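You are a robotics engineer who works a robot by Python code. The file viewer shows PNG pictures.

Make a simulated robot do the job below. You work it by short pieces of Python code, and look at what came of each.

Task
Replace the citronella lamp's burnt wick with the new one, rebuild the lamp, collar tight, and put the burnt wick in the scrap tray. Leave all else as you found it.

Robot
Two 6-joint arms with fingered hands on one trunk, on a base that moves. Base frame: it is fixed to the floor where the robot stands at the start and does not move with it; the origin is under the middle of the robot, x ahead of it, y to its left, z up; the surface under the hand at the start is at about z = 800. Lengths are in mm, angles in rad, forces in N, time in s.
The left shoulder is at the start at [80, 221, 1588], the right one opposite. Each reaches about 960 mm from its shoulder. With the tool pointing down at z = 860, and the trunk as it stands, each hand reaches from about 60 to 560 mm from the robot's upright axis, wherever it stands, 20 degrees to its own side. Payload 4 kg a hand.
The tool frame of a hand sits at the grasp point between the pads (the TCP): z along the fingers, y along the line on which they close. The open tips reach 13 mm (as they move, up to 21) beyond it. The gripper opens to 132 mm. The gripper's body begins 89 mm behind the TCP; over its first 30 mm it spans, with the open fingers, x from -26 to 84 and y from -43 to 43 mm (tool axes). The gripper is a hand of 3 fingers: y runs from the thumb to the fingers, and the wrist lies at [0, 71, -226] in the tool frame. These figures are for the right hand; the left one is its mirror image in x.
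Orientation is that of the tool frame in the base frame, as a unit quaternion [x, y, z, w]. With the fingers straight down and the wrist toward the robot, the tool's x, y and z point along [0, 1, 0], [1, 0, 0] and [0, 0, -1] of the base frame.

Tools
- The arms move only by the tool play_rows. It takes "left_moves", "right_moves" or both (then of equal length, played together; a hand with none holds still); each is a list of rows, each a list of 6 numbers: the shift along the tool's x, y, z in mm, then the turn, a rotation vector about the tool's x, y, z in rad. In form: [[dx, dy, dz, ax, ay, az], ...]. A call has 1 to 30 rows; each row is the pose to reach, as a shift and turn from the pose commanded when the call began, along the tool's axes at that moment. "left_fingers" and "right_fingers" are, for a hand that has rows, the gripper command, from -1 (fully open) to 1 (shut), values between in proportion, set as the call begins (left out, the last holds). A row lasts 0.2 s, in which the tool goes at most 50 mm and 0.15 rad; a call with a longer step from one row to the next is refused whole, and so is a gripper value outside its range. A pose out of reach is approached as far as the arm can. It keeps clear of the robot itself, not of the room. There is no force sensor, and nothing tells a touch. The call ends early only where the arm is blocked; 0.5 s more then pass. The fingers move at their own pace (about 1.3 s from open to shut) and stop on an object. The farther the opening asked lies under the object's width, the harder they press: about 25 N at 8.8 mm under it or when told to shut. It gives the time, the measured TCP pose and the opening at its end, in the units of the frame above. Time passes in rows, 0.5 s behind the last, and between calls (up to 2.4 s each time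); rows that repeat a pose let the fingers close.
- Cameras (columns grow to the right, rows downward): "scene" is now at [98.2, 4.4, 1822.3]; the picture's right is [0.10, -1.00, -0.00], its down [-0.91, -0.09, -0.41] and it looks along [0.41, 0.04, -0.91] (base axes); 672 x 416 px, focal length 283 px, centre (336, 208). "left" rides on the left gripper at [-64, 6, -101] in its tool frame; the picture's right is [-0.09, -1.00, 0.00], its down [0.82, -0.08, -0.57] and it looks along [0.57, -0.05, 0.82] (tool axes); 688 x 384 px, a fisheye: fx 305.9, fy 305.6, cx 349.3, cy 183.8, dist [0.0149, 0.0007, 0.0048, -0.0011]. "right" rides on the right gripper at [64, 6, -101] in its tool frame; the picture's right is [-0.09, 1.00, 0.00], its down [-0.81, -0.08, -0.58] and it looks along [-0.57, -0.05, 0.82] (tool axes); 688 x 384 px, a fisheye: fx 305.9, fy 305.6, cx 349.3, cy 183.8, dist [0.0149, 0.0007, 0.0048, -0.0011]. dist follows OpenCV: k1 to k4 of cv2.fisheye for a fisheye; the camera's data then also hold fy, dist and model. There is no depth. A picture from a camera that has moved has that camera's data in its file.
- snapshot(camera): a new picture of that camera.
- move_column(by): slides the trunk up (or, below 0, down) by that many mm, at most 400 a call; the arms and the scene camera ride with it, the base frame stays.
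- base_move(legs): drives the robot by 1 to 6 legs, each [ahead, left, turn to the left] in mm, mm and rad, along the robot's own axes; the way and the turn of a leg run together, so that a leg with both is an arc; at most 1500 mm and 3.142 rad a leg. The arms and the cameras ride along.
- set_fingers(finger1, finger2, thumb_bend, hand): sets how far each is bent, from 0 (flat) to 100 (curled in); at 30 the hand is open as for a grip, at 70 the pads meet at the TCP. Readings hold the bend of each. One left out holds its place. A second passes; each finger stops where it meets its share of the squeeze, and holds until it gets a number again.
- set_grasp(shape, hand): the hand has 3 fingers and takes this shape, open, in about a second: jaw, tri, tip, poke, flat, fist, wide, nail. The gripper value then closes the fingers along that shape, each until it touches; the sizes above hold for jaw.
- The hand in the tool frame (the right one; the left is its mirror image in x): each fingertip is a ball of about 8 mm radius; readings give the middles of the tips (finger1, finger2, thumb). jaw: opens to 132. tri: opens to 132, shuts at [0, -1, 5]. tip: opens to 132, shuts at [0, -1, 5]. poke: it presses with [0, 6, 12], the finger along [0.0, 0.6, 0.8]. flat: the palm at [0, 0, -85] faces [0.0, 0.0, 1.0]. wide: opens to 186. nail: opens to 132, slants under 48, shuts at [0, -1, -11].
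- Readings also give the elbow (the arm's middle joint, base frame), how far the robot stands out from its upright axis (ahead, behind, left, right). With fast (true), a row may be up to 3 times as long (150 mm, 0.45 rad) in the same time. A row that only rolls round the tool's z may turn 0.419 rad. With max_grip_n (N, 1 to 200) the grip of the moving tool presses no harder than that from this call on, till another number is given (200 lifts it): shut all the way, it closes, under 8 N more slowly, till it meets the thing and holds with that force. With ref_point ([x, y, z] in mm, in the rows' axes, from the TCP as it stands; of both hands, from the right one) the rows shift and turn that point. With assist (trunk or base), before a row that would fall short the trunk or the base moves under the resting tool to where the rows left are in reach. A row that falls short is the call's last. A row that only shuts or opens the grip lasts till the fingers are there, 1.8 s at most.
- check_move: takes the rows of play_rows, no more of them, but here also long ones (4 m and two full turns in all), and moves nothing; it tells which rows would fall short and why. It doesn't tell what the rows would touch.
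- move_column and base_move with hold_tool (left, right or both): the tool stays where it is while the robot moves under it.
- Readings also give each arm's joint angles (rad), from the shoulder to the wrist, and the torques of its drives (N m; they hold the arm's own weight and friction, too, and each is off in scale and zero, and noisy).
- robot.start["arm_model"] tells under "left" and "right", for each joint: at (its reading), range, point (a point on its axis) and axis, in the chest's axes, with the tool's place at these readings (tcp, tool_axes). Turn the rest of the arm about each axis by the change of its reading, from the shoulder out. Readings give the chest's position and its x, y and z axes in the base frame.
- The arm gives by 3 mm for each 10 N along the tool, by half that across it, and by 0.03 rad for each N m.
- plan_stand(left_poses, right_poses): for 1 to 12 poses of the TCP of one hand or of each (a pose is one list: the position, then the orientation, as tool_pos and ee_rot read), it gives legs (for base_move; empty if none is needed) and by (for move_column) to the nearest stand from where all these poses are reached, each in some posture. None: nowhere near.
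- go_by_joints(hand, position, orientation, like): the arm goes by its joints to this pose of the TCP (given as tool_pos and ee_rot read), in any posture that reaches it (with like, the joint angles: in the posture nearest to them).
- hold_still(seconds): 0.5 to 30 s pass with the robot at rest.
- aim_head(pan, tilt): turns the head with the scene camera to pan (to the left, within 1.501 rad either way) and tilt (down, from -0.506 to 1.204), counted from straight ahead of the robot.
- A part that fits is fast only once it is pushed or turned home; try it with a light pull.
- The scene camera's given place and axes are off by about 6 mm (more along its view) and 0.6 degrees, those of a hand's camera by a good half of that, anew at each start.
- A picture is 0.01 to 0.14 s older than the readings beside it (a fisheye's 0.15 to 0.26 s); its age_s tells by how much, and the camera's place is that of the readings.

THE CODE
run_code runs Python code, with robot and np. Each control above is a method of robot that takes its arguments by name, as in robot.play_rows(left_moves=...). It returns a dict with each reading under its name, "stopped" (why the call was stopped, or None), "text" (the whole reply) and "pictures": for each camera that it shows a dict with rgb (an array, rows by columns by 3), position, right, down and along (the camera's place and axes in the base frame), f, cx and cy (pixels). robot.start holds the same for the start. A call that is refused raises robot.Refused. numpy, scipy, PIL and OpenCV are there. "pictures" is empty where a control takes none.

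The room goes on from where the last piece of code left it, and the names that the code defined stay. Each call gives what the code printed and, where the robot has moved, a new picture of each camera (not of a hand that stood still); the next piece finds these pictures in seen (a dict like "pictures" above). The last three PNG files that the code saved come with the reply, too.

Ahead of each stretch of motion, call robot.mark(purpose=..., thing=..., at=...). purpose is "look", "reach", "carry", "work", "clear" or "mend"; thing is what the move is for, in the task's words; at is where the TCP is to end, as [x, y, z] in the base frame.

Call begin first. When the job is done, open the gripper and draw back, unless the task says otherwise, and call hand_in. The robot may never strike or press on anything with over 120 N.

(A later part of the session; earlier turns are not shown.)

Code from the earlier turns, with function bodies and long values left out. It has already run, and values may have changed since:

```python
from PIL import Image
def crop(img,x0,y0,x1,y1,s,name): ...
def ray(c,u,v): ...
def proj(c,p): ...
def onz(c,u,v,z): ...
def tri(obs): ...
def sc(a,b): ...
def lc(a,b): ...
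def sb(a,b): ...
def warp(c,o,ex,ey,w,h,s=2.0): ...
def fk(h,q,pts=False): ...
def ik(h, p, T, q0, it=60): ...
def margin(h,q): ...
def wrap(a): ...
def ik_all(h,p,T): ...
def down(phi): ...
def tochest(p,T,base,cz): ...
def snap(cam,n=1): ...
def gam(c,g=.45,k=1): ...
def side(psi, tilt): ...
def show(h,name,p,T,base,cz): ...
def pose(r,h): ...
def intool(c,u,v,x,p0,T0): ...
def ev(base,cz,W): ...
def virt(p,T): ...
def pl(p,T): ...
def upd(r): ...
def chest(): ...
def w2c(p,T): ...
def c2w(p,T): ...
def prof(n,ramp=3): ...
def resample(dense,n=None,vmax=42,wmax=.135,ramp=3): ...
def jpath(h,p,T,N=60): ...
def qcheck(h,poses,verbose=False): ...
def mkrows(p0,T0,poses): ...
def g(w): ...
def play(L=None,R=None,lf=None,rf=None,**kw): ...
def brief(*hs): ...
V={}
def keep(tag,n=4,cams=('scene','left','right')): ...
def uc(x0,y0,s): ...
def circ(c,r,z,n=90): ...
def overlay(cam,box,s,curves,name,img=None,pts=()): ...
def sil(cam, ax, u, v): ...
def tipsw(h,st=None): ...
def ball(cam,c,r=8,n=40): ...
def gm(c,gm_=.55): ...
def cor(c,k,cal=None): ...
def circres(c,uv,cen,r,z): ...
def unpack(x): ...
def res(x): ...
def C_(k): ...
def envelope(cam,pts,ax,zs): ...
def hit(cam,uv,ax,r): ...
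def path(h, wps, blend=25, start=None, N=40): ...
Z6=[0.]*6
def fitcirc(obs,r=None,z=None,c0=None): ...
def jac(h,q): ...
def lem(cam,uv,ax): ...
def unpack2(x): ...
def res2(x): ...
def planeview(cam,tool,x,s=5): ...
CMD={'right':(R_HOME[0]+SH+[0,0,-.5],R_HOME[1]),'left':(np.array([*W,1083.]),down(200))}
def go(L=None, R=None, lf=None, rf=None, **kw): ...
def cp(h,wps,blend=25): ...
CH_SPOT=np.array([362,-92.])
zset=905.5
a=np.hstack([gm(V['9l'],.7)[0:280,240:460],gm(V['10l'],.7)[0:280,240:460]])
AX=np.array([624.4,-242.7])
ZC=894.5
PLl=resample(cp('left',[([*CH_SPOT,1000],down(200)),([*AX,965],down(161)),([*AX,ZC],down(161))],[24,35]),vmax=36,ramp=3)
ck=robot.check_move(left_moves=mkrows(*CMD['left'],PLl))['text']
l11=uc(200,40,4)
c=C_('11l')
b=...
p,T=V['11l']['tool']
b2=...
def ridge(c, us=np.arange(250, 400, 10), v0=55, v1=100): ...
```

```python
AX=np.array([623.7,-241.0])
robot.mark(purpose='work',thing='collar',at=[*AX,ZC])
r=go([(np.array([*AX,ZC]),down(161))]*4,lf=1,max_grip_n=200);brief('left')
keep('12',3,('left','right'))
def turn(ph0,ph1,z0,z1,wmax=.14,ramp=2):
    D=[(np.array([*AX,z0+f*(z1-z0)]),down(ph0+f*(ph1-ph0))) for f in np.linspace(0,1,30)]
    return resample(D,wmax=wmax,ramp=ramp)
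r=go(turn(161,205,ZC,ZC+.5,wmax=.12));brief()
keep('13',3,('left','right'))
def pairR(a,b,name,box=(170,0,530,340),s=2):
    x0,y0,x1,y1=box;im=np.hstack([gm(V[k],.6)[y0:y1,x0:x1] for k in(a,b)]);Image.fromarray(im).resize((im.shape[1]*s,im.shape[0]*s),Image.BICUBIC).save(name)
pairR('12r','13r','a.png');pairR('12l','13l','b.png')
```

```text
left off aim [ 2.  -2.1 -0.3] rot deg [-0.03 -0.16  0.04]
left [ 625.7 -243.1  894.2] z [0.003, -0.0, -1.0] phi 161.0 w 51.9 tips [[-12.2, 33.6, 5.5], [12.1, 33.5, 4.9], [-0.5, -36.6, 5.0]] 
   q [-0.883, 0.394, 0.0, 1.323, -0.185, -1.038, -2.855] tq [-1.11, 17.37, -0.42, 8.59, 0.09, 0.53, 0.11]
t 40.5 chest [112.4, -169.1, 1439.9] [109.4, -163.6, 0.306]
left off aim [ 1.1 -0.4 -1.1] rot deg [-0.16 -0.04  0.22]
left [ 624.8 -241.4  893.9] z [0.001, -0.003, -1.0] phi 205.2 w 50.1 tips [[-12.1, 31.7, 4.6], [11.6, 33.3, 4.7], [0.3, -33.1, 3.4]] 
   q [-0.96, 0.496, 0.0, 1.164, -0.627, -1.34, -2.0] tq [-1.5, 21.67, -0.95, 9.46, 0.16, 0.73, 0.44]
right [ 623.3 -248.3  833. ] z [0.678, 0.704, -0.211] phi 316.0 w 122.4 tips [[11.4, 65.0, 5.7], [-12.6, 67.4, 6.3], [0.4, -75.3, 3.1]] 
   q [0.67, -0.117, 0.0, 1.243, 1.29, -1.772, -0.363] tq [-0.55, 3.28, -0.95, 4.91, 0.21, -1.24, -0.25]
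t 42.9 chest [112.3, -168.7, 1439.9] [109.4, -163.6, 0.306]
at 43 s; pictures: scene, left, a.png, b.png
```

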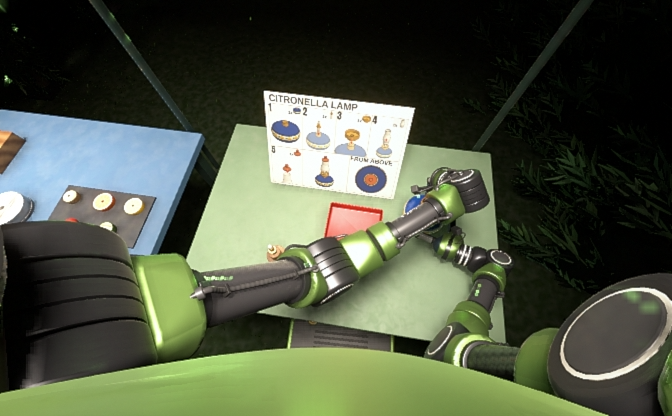

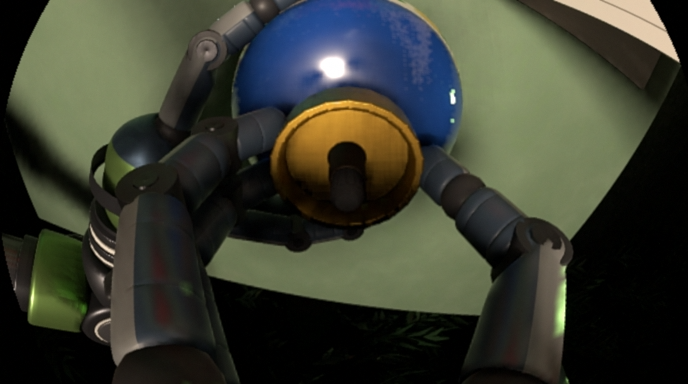

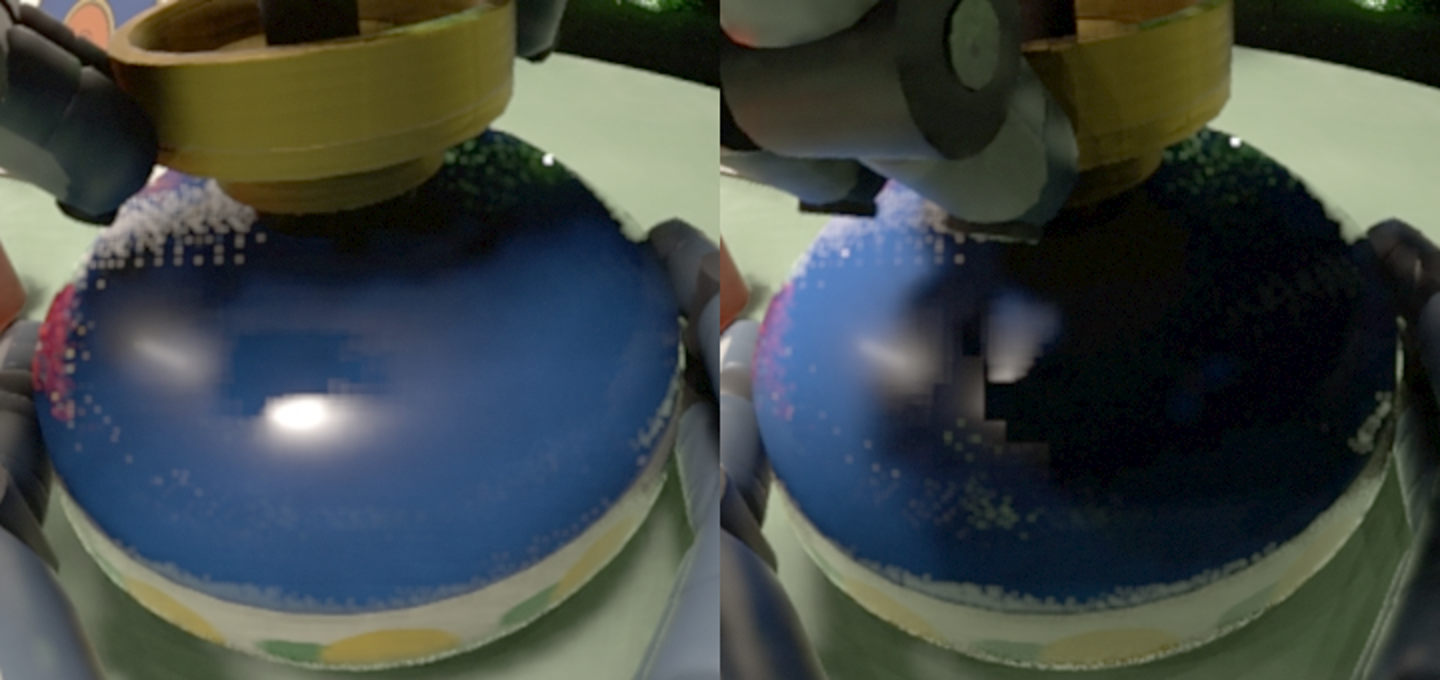

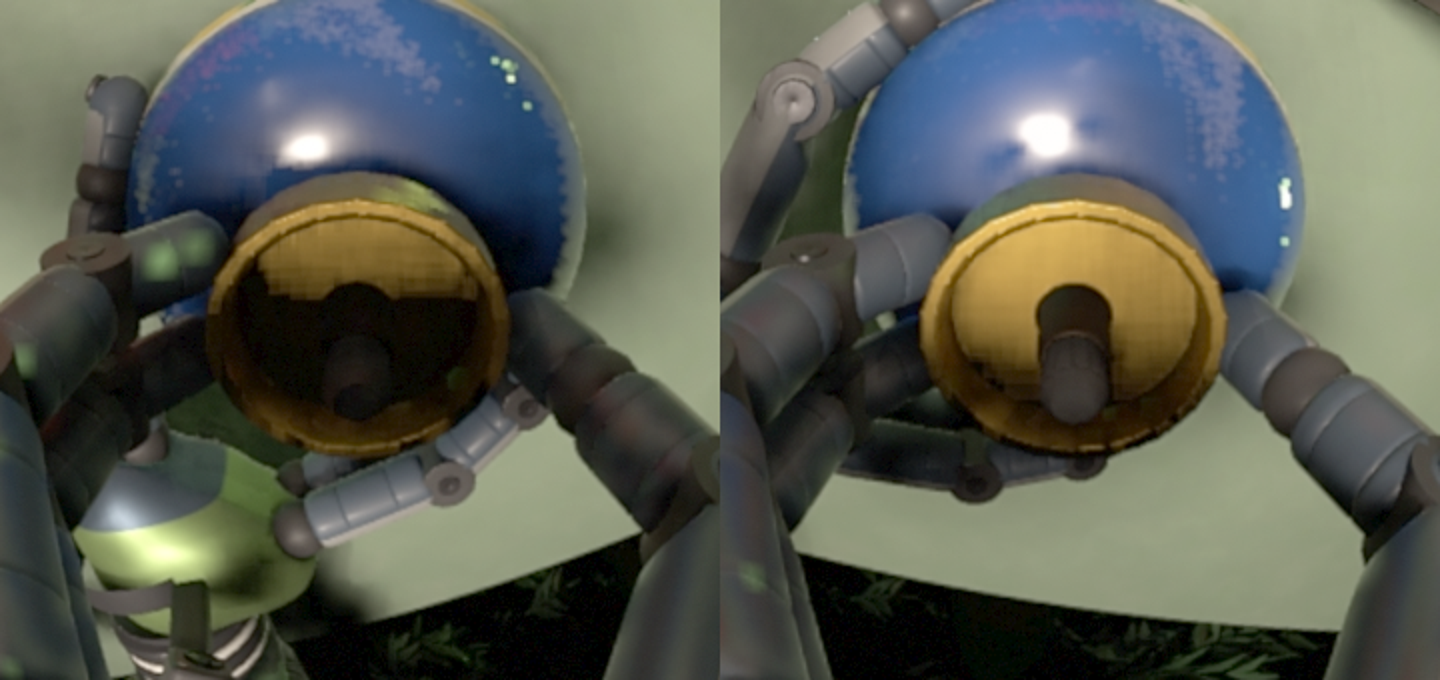

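```python
PLl=turn(205,266,ZC+.5,ZC+1.5);print(qcheck('left',PLl))
r=go(PLl);brief()
keep('14',3,('left','right'))
pairR('12r','14r','a.png',(220,0,460,130),3);pairR('13l','14l','b.png')
```

```text
0.18755203808545318
left off aim [-1.4 -1.2 -1.2] rot deg [ 0.12  0.23 -0.13]
left [ 622.3 -242.2  894.8] z [-0.004, 0.002, -1.0] phi 265.9 w 49.8 tips [[-12.1, 31.7, 4.6], [11.6, 33.3, 4.7], [0.1, -34.4, 4.2]] 
   q [-0.956, 0.789, 0.0, 0.653, -0.592, -1.826, -1.031] tq [-0.37, 27.96, -0.7, 10.65, -0.32, 0.49, 0.51]
right [ 623.3 -248.1  833.1] z [0.679, 0.703, -0.21] phi 316.0 w 122.4 tips [[11.4, 65.0, 5.7], [-11.1, 65.1, 5.5], [0.4, -75.3, 3.1]] 
   q [0.668, -0.119, 0.0, 1.244, 1.29, -1.77, -0.363] tq [-0.87, 3.97, -1.0, 5.37, 0.22, -1.09, -0.2]
t 45.4 chest [112.3, -168.9, 1439.9] [109.4, -163.6, 0.306]
at 45 s; pictures: scene, left, a.png, b.png
```

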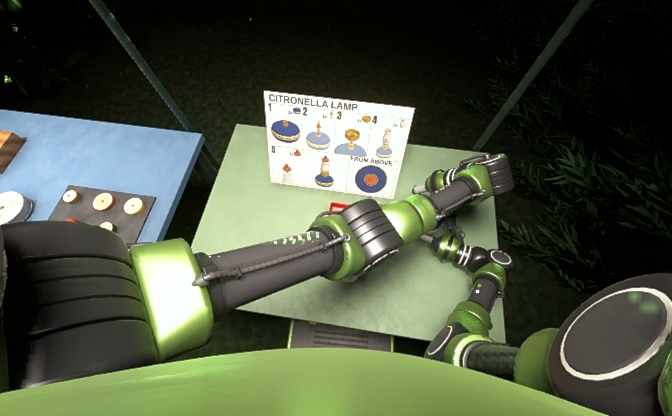

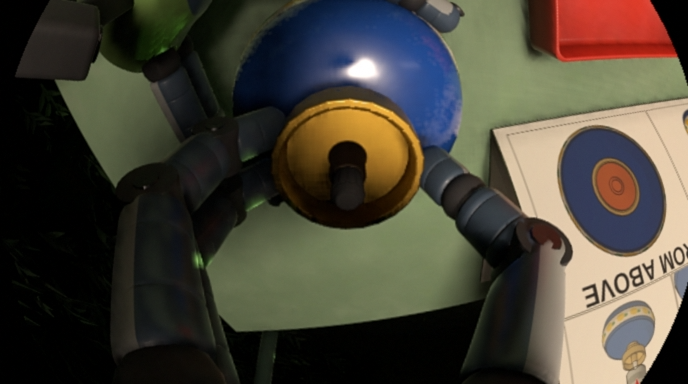

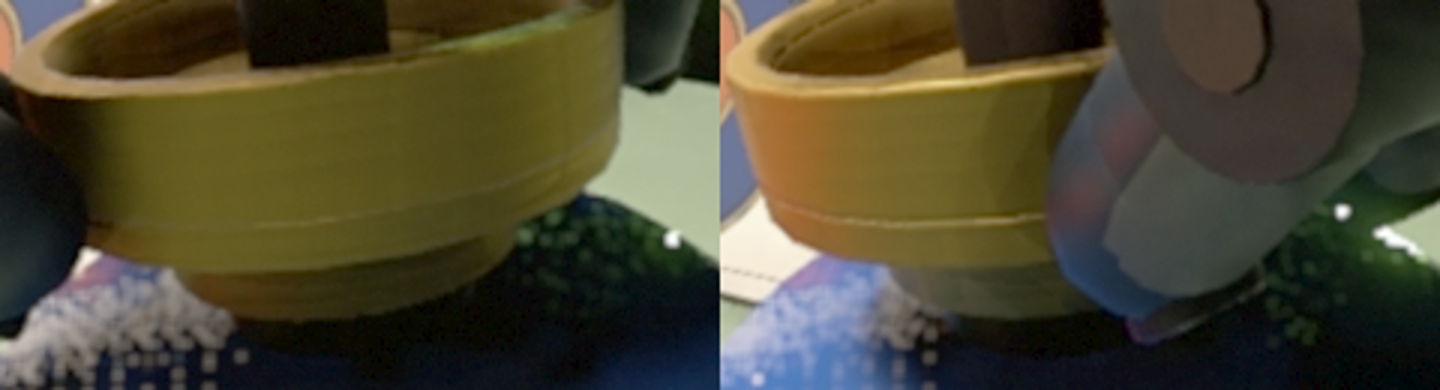

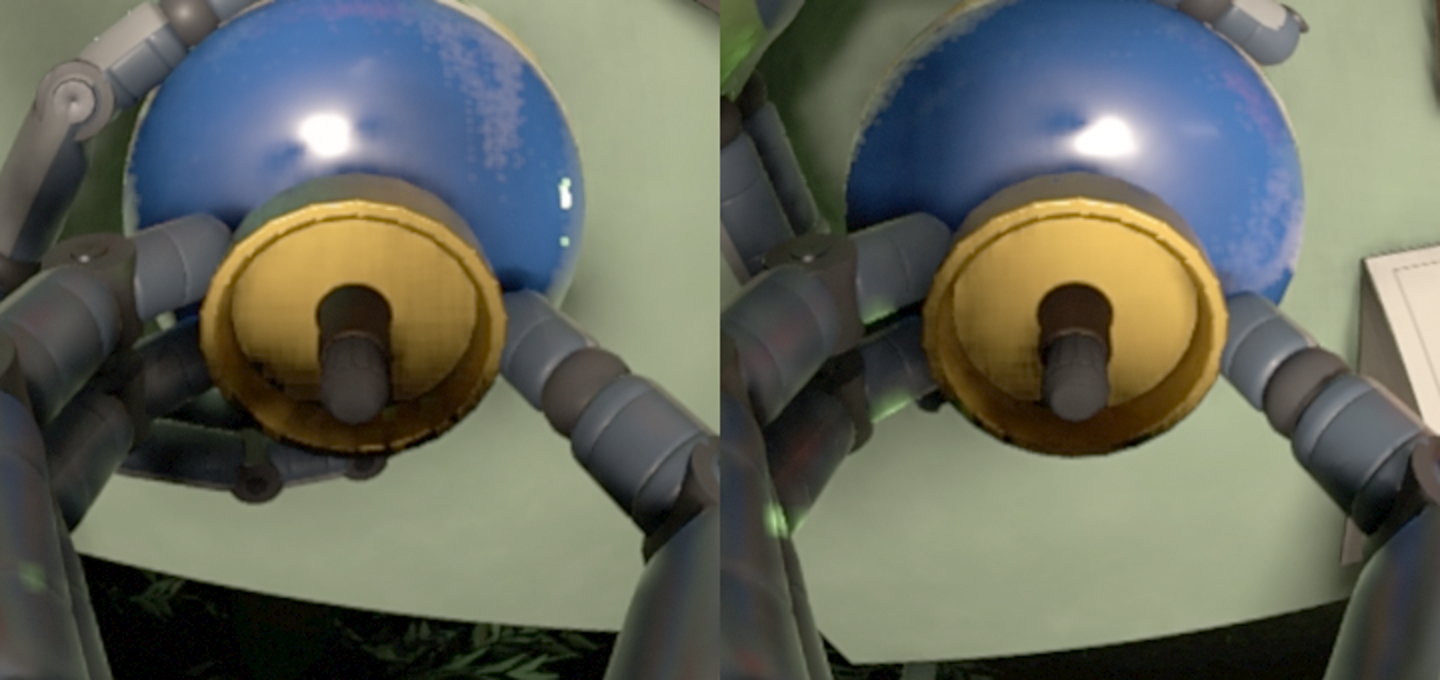

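```python
ims=[]
for k in('12l','13l','14l'):
    ims.append(np.array(Image.fromarray(gm(V[k],.6)[80:170,265:430]).resize((165*6,90*6),Image.BICUBIC)))
Image.fromarray(np.vstack(ims)).save('a.png')
ims=[]
for k in('8r','11r','12r','14r'):
    im=np.array(Image.fromarray(gm(V[k],.6)[0:120,220:340]).resize((120*4,120*8),Image.BICUBIC))[:,60:420].copy()
    for y in range(0,960,80): im[y,::4]=(255,0,255)
    ims.append(im)
Image.fromarray(np.hstack(ims)).save('b.png')
def edgev(k,u0,u1,v0,v1,ch=None,sign=0):
    A=np.log(V[k]['f32']+3);A=A.mean(2) if ch is None else A@ch
    pr=A[v0:v1,u0:u1].mean(1);d=np.diff(pr);d=np.abs(d) if sign==0 else d*sign
    i=np.argmax(d[1:-1])+1;return round(float(v0+i+.5+.5*(d[i-1]-d[i+1])/(d[i-1]-2*d[i]+d[i+1])),2)
for k in('7r','8r','11r','12r','14r'):
    print(k,'rim',edgev(k,275,290,25,38,sign=-1),'cup low',edgev(k,295,310,82,96,ch=np.array([1,0,-1.]),sign=-1),'boss',edgev(k,318,330,100,114,sign=-1),'fount edge',edgev(k,340,360,325,340))
```

```text
7r rim 30.5 cup low 86.86 boss 106.14 fount edge 334.22
8r rim 30.6 cup low 88.3 boss 106.27 fount edge 334.35
11r rim 30.83 cup low 93.13 boss 106.16 fount edge 334.66
12r rim 30.87 cup low 92.98 boss 106.3 fount edge 334.67
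14r rim 30.25 cup low 89.36 boss 105.59 fount edge 334.55
at 45 s; pictures: a.png, b.png
```

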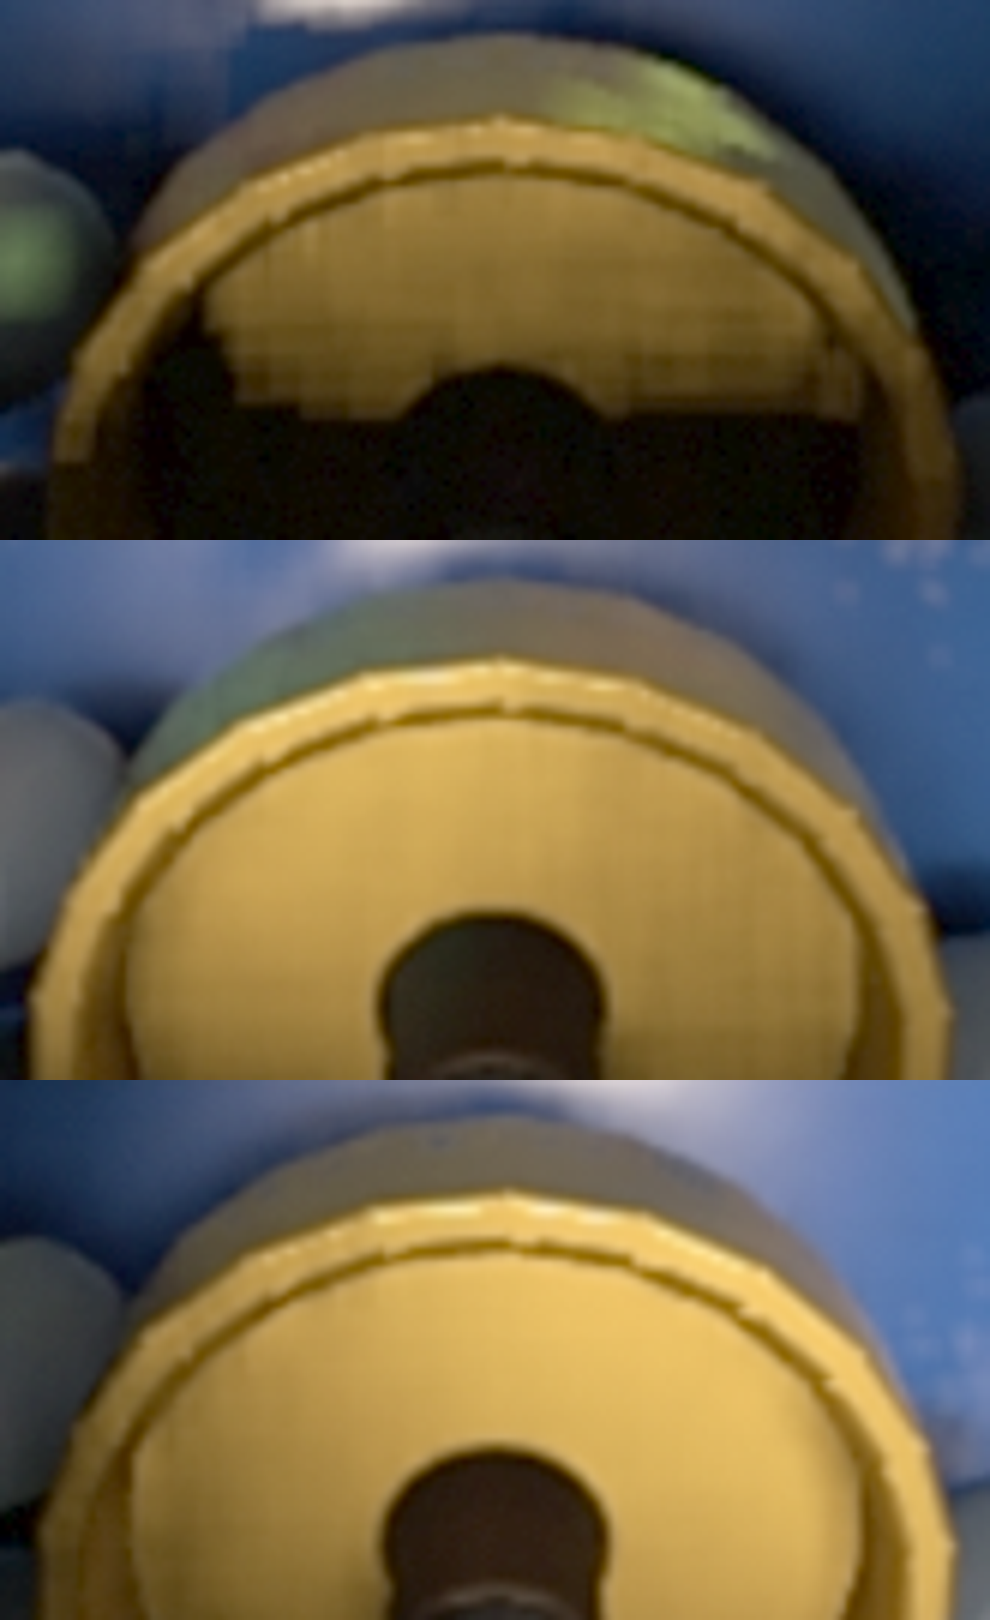

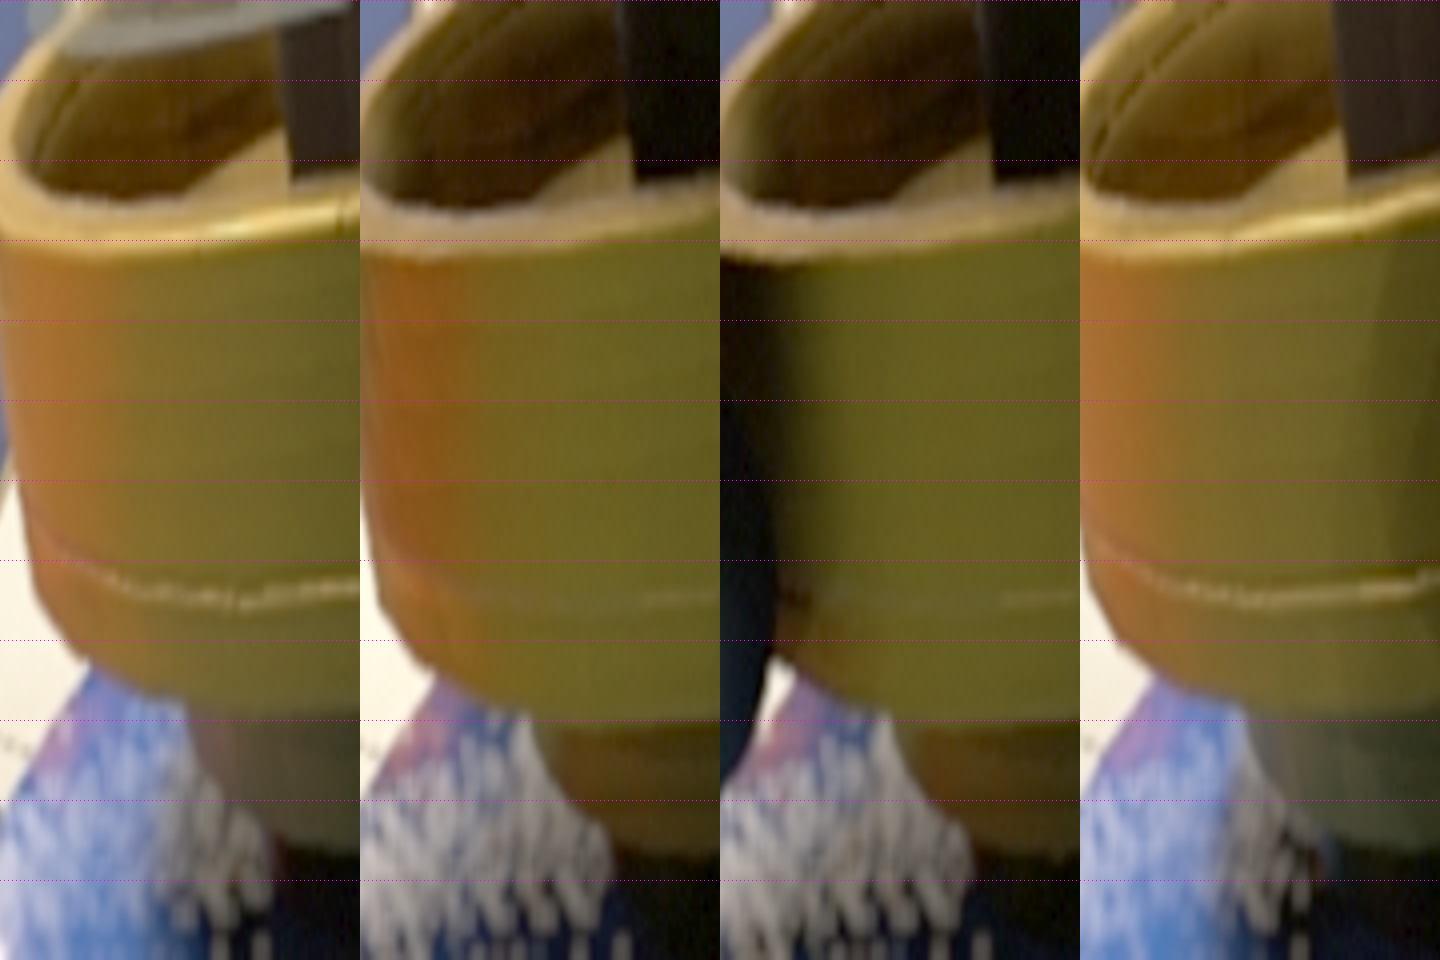

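```python
r=go([(np.array([*AX,ZC+d]),down(266)) for d in (3,4.5)]);brief()
keep('15',3,('left','right'))
for k in('14r','15r'):
    print(k,'rim',edgev(k,275,290,10,38,sign=-1),'boss',edgev(k,318,330,85,114,sign=-1),'fount edge',edgev(k,340,360,320,340))
pairR('14r','15r','a.png');pairR('14l','15l','b.png')
```

```text
left off aim [-1.5 -1.1 -3.7] rot deg [ 0.13  0.45 -0.13]
left [ 622.2 -242.1  895.3] z [-0.008, 0.002, -1.0] phi 265.9 w 49.8 tips [[-12.1, 31.7, 4.6], [11.6, 33.3, 4.7], [0.1, -34.4, 4.2]] 
   q [-0.956, 0.785, 0.0, 0.663, -0.592, -1.831, -1.035] tq [-0.76, 29.87, -1.21, 11.24, -0.85, -0.27, 0.22]
right [ 623.4 -248.2  833.1] z [0.679, 0.703, -0.21] phi 316.0 w 122.5 tips [[11.8, 64.3, 6.1], [-11.1, 65.1, 5.5], [0.4, -75.3, 3.1]] 
   q [0.668, -0.12, 0.0, 1.248, 1.29, -1.77, -0.361] tq [-1.09, 4.23, -0.08, 4.51, 0.11, -0.8, -0.11]
t 46.0 chest [113.2, -168.7, 1439.2] [109.4, -163.6, 0.306]
14r rim 30.25 boss 105.59 fount edge 334.55
15r rim 30.22 boss 105.52 fount edge 334.52
at 46 s; pictures: scene, a.png, b.png
```

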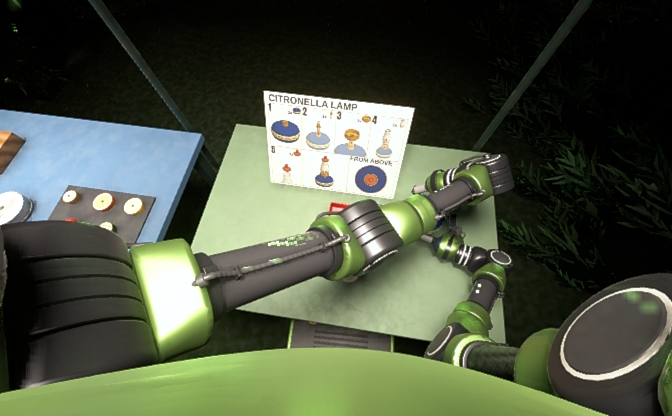

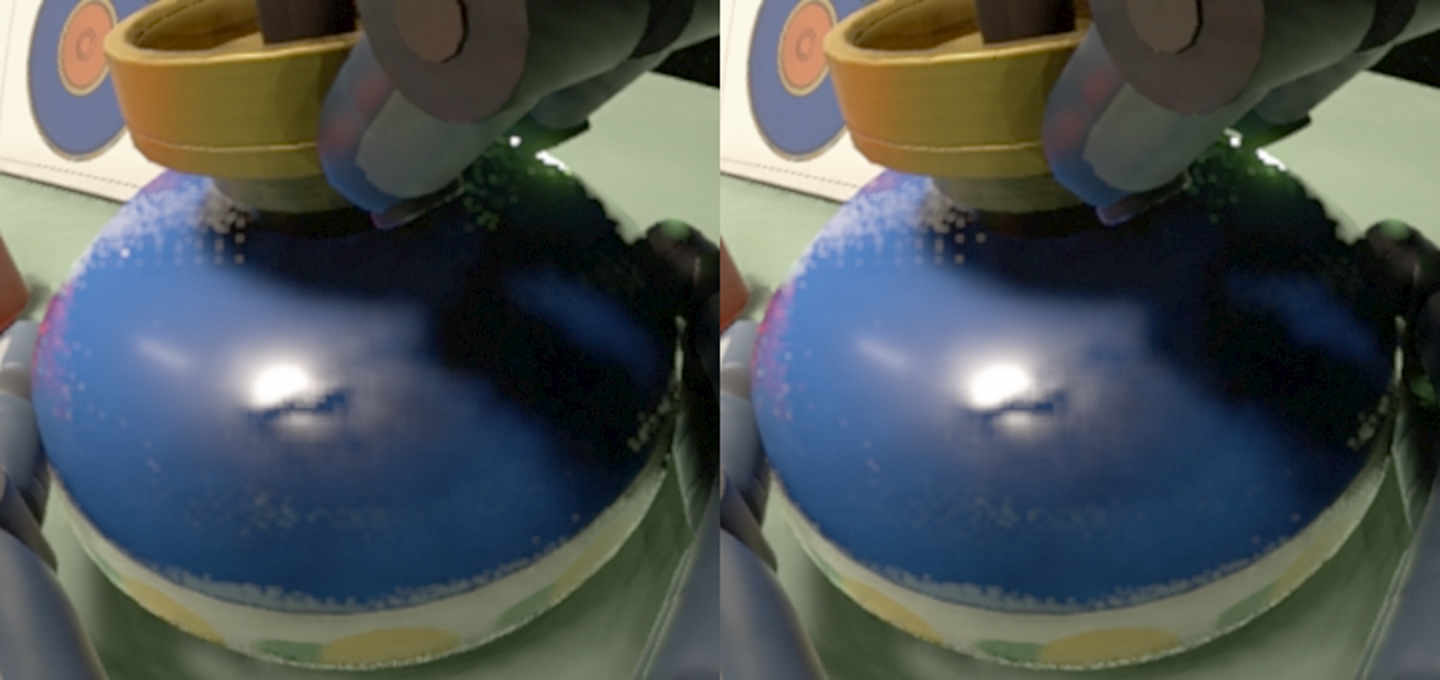

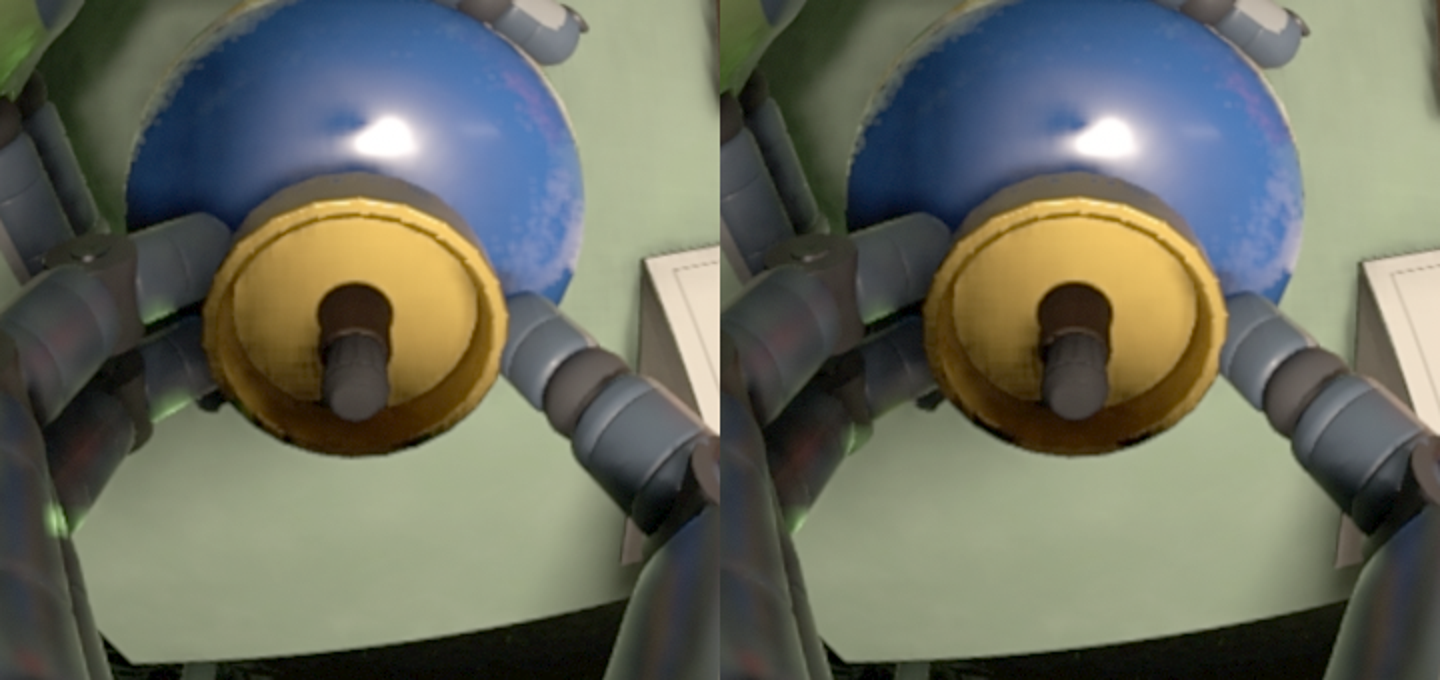

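```python
def wind(ph0,ph1,z):
    rows=[(np.array([*AX,z]),down(ph0))]*2+turn(ph0,ph1,z,z,wmax=.27,ramp=2)
    return go(rows,lf=g(76))
def shut(**kw):
    return upd(robot.play_rows(left_moves=[Z6],left_fingers=1,**kw))
robot.mark(purpose='work',thing='collar',at=[*AX,ZC])
wind(266,160,ZC);keep('16',2,('left','right'))
shut();brief('left');keep('17',2,('left','right'))
r=go(turn(160,267.5,ZC+.5,ZC+3.5));brief()
keep('18',3,('left','right'))
for k in('12r','15r','16r','17r','18r'):
    print(k,'rim',edgev(k,275,290,5,38,sign=-1),'boss',edgev(k,318,330,85,114,sign=-1),'fount edge',edgev(k,340,360,320,340))
pairR('16r','18r','a.png')
def stackL(ks,name): Image.fromarray(np.vstack([np.array(Image.fromarray(gm(V[k],.6)[80:170,265:430]).resize((165*6,90*6),Image.BICUBIC)) for k in ks])).save(name)
stackL(['17l','18l'],'b.png')
```

```text
left off aim [ 2.3 -0.7 -1. ] rot deg [ 0.23 -0.12  0.21]
left [ 626.  -241.8  893.1] z [-0.002, 0.006, -1.0] phi 160.2 w 50.2 tips [[-12.8, 33.7, 4.7], [11.6, 32.6, 4.5], [-0.3, -32.9, 2.7]] 
   q [-0.883, 0.396, 0.0, 1.321, -0.175, -1.04, -2.876] tq [-0.25, 17.94, -0.89, 9.97, 0.17, -0.08, -0.17]
t 51.1 chest [112.3, -168.2, 1440.1] [109.4, -163.6, 0.306]
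left off aim [ 0.9  0.4 -3.1] rot deg [ 0.23  0.11 -0.25]
left [ 624.6 -240.6  894.9] z [-0.002, 0.004, -1.0] phi 267.3 w 50.3 tips [[-12.1, 32.1, 5.2], [11.6, 32.6, 4.5], [-0.3, -32.9, 2.7]] 
   q [-0.955, 0.792, 0.0, 0.651, -0.585, -1.838, -1.012] tq [-1.22, 30.15, -1.02, 11.08, -0.19, -0.62, 0.11]
right [ 623.4 -248.1  833.2] z [0.677, 0.705, -0.21] phi 316.1 w 122.5 tips [[11.8, 64.3, 6.1], [-11.1, 65.1, 5.5], [0.4, -75.3, 3.1]] 
   q [0.67, -0.119, 0.0, 1.246, 1.29, -1.773, -0.361] tq [-0.94, 4.89, -0.84, 4.16, 0.11, -0.79, -0.1]
t 54.8 chest [112.8, -168.1, 1440.1] [109.4, -163.6, 0.306]
12r rim 30.87 boss 89.51 fount edge 334.67
15r rim 30.22 boss 105.52 fount edge 334.52
16r rim 29.01 boss 105.41 fount edge 334.44
17r rim 29.08 boss 105.35 fount edge 334.51
18r rim 28.65 boss 104.47 fount edge 334.43
at 55 s; pictures: scene, a.png, b.png
```

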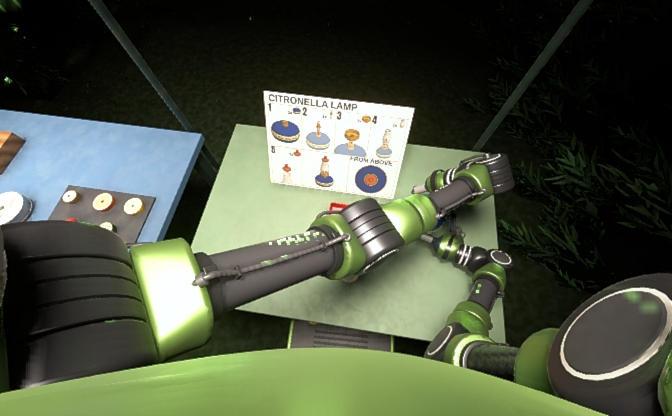

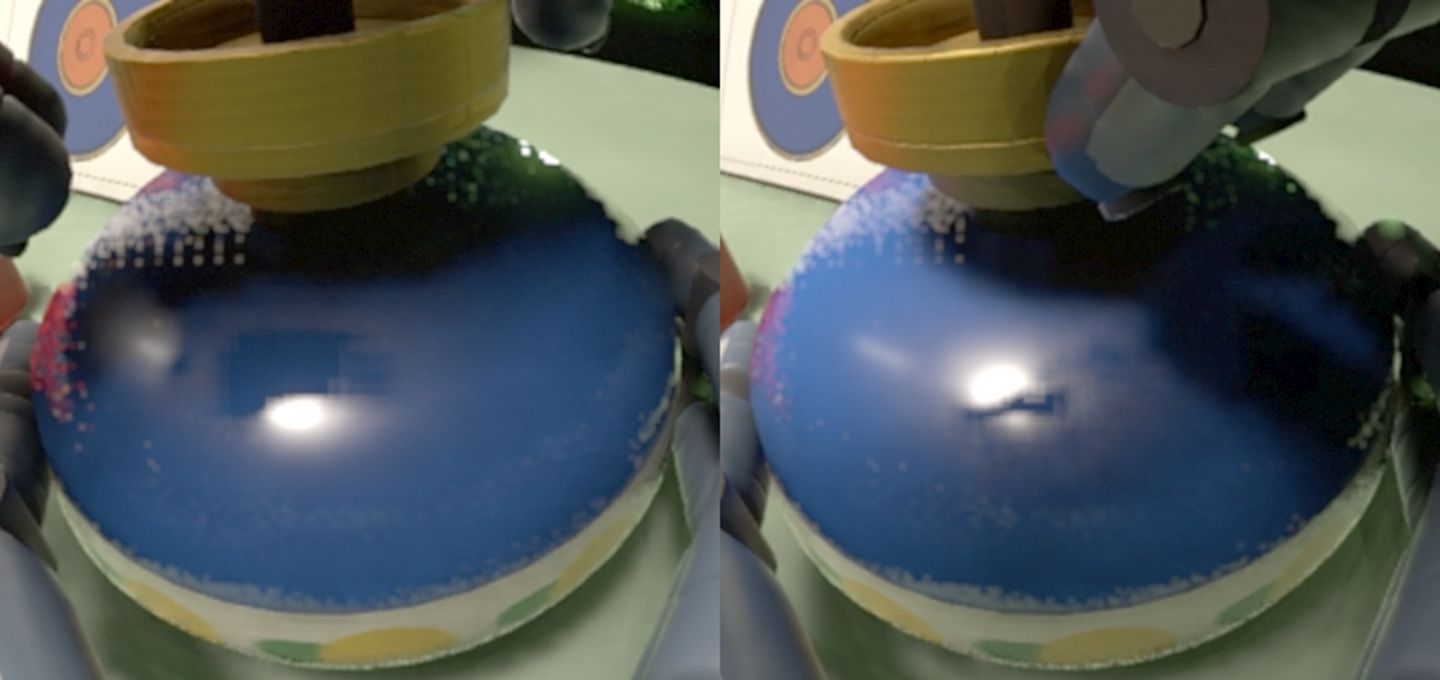

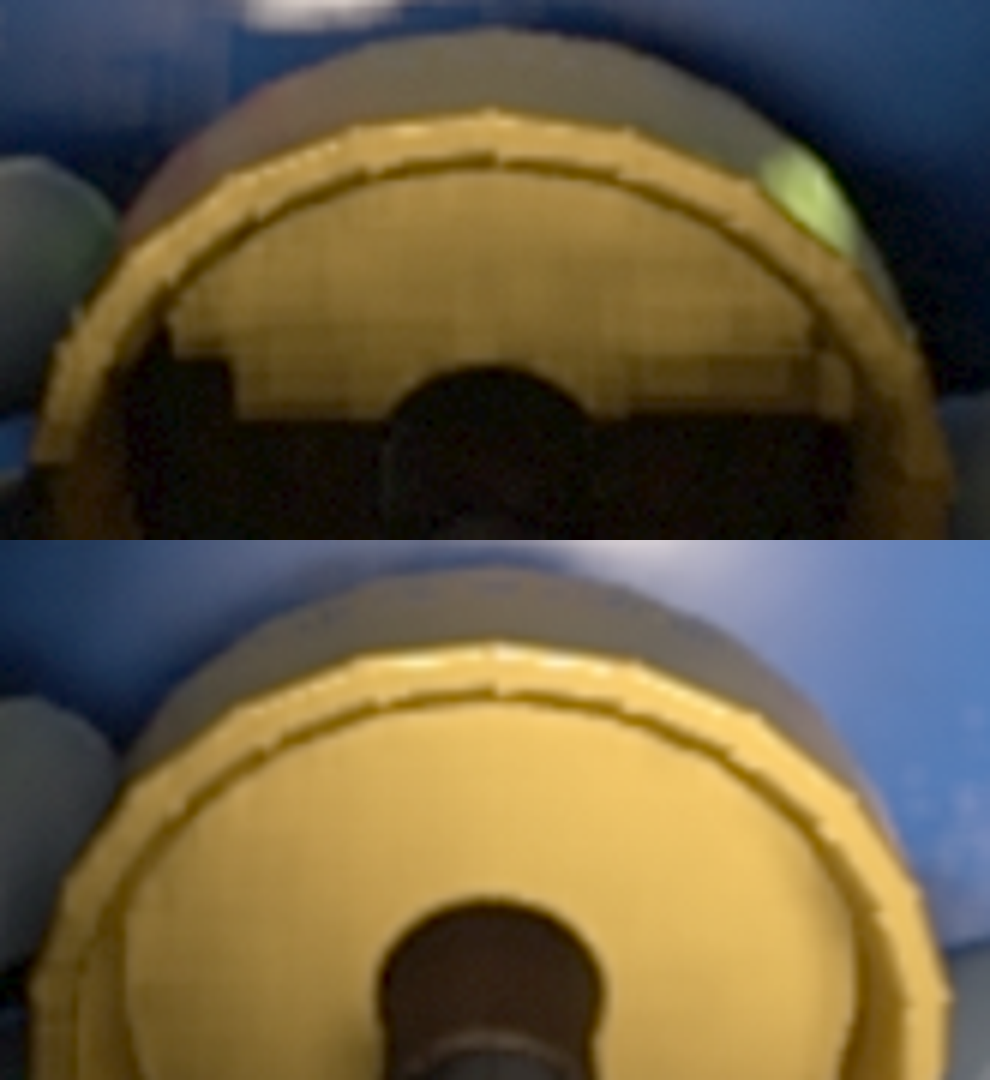

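```python
def stroke_off(tag):
    wind(np.degrees(np.arctan2(CMD['left'][1][1,1],CMD['left'][1][0,1]))%360,160,ZC)
    shut();keep(tag+'a',2,('left','right'))
    r=go(turn(160,267.5,ZC+.5,ZC+4));brief('left')
    keep(tag,3,('left','right'))
    for k in(tag+'ar',tag+'r'):
        print(k,'rim',edgev(k,275,290,2,38,sign=-1),'boss',edgev(k,318,330,94,114,sign=-1),'fount edge',edgev(k,340,360,320,340))
    pairR(tag+'ar',tag+'r','a.png');pairR(tag+'al',tag+'l','b.png',(260,70,440,240),4)
stroke_off('19')
```

```text
left off aim [ 0.1 -1.6  0.2] rot deg [ 0.16 -0.03 -0.04]
left off aim [ 0.   0.3 -1.8] rot deg [ 0.22 -0.35 -0.14]
left [ 623.7 -240.7  896.7] z [0.006, 0.004, -1.0] phi 267.4 w 50.0 tips [[-12.5, 33.7, 5.2], [11.5, 33.5, 5.0], [0.1, -33.1, 2.9]] 
   q [-0.955, 0.778, 0.0, 0.679, -0.588, -1.847, -1.014] tq [-1.83, 29.62, -1.2, 10.81, -0.21, -0.44, 0.16]
t 62.8 chest [111.8, -169.7, 1440.2] [109.4, -163.6, 0.306]
19ar rim 27.19 boss 104.12 fount edge 334.12
19r rim 26.8 boss 103.13 fount edge 334.0
at 63 s; pictures: scene, a.png, b.png
```

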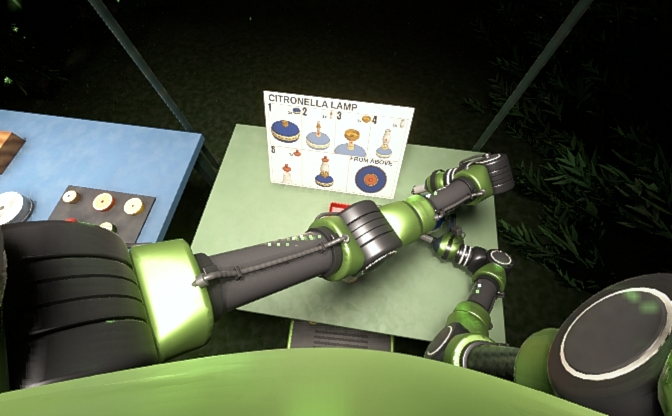

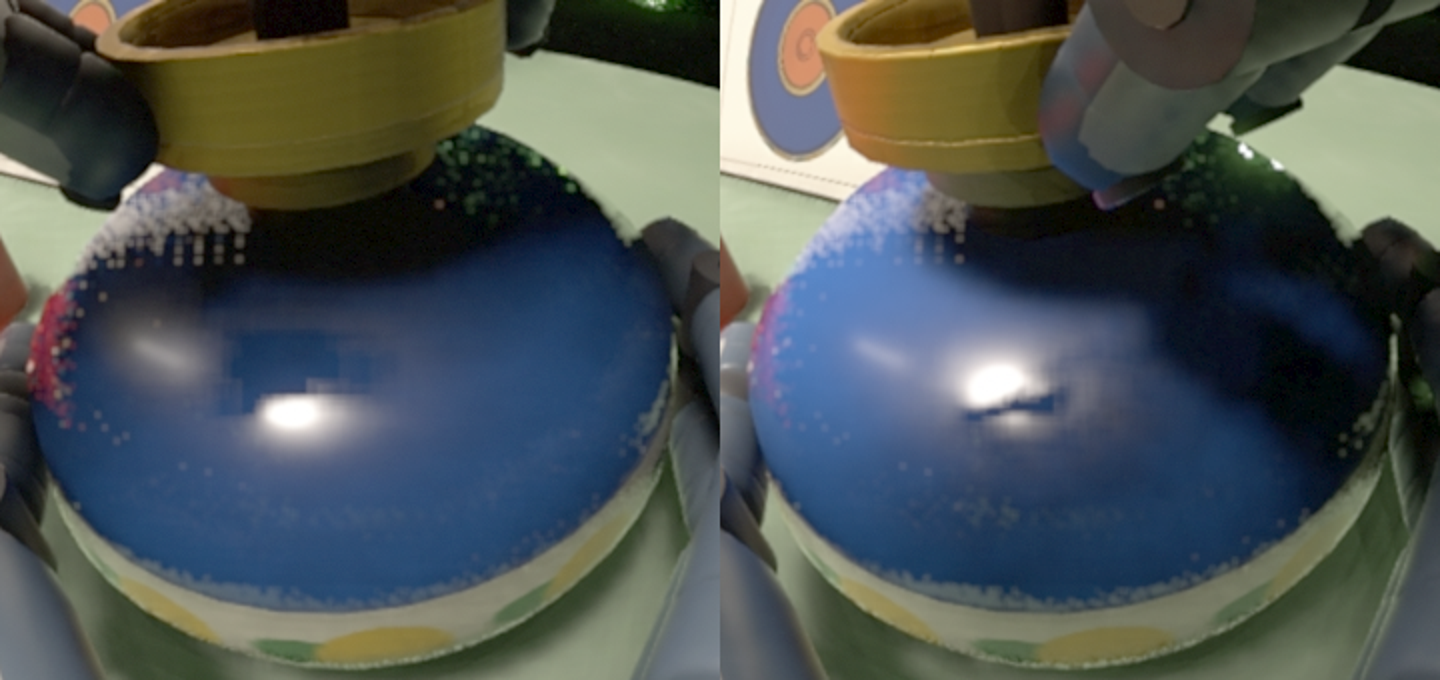

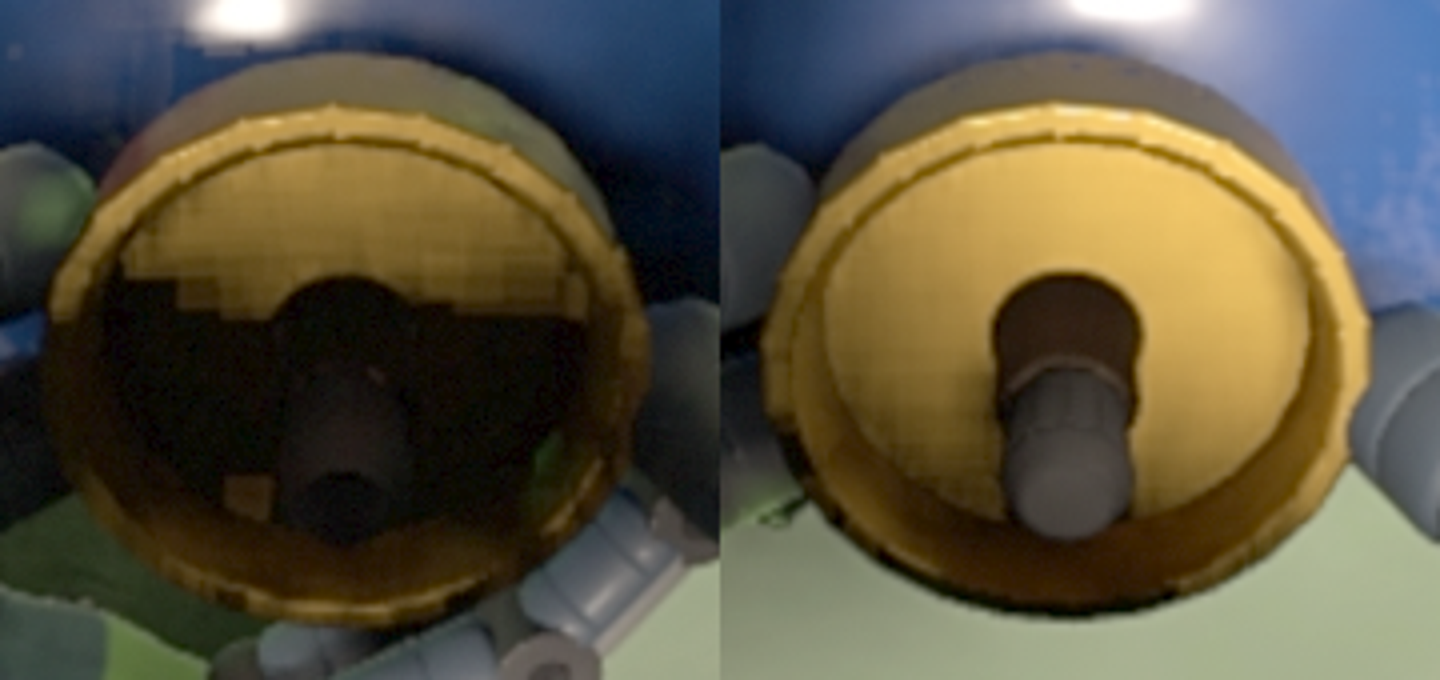

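```python
stroke_off('20')
```

```text
left off aim [ 0.5 -2.2  0.6] rot deg [-0.09 -0.07  0.21]
left off aim [ 1.5  0.9 -2.3] rot deg [ 0.12  0.23 -0.25]
left [ 625.2 -240.1  896.2] z [-0.004, 0.002, -1.0] phi 267.3 w 50.6 tips [[-11.8, 32.8, 5.0], [12.0, 32.3, 5.2], [0.2, -32.9, 2.8]] 
   q [-0.953, 0.789, 0.0, 0.66, -0.585, -1.841, -1.019] tq [-2.25, 29.32, -1.54, 10.67, 0.21, -0.11, 0.2]
t 70.9 chest [112.6, -168.6, 1440.0] [109.4, -163.6, 0.306]
20ar rim 25.6 boss 102.65 fount edge 334.1
20r rim 24.7 boss 101.57 fount edge 334.06
at 71 s; pictures: scene, a.png, b.png
```

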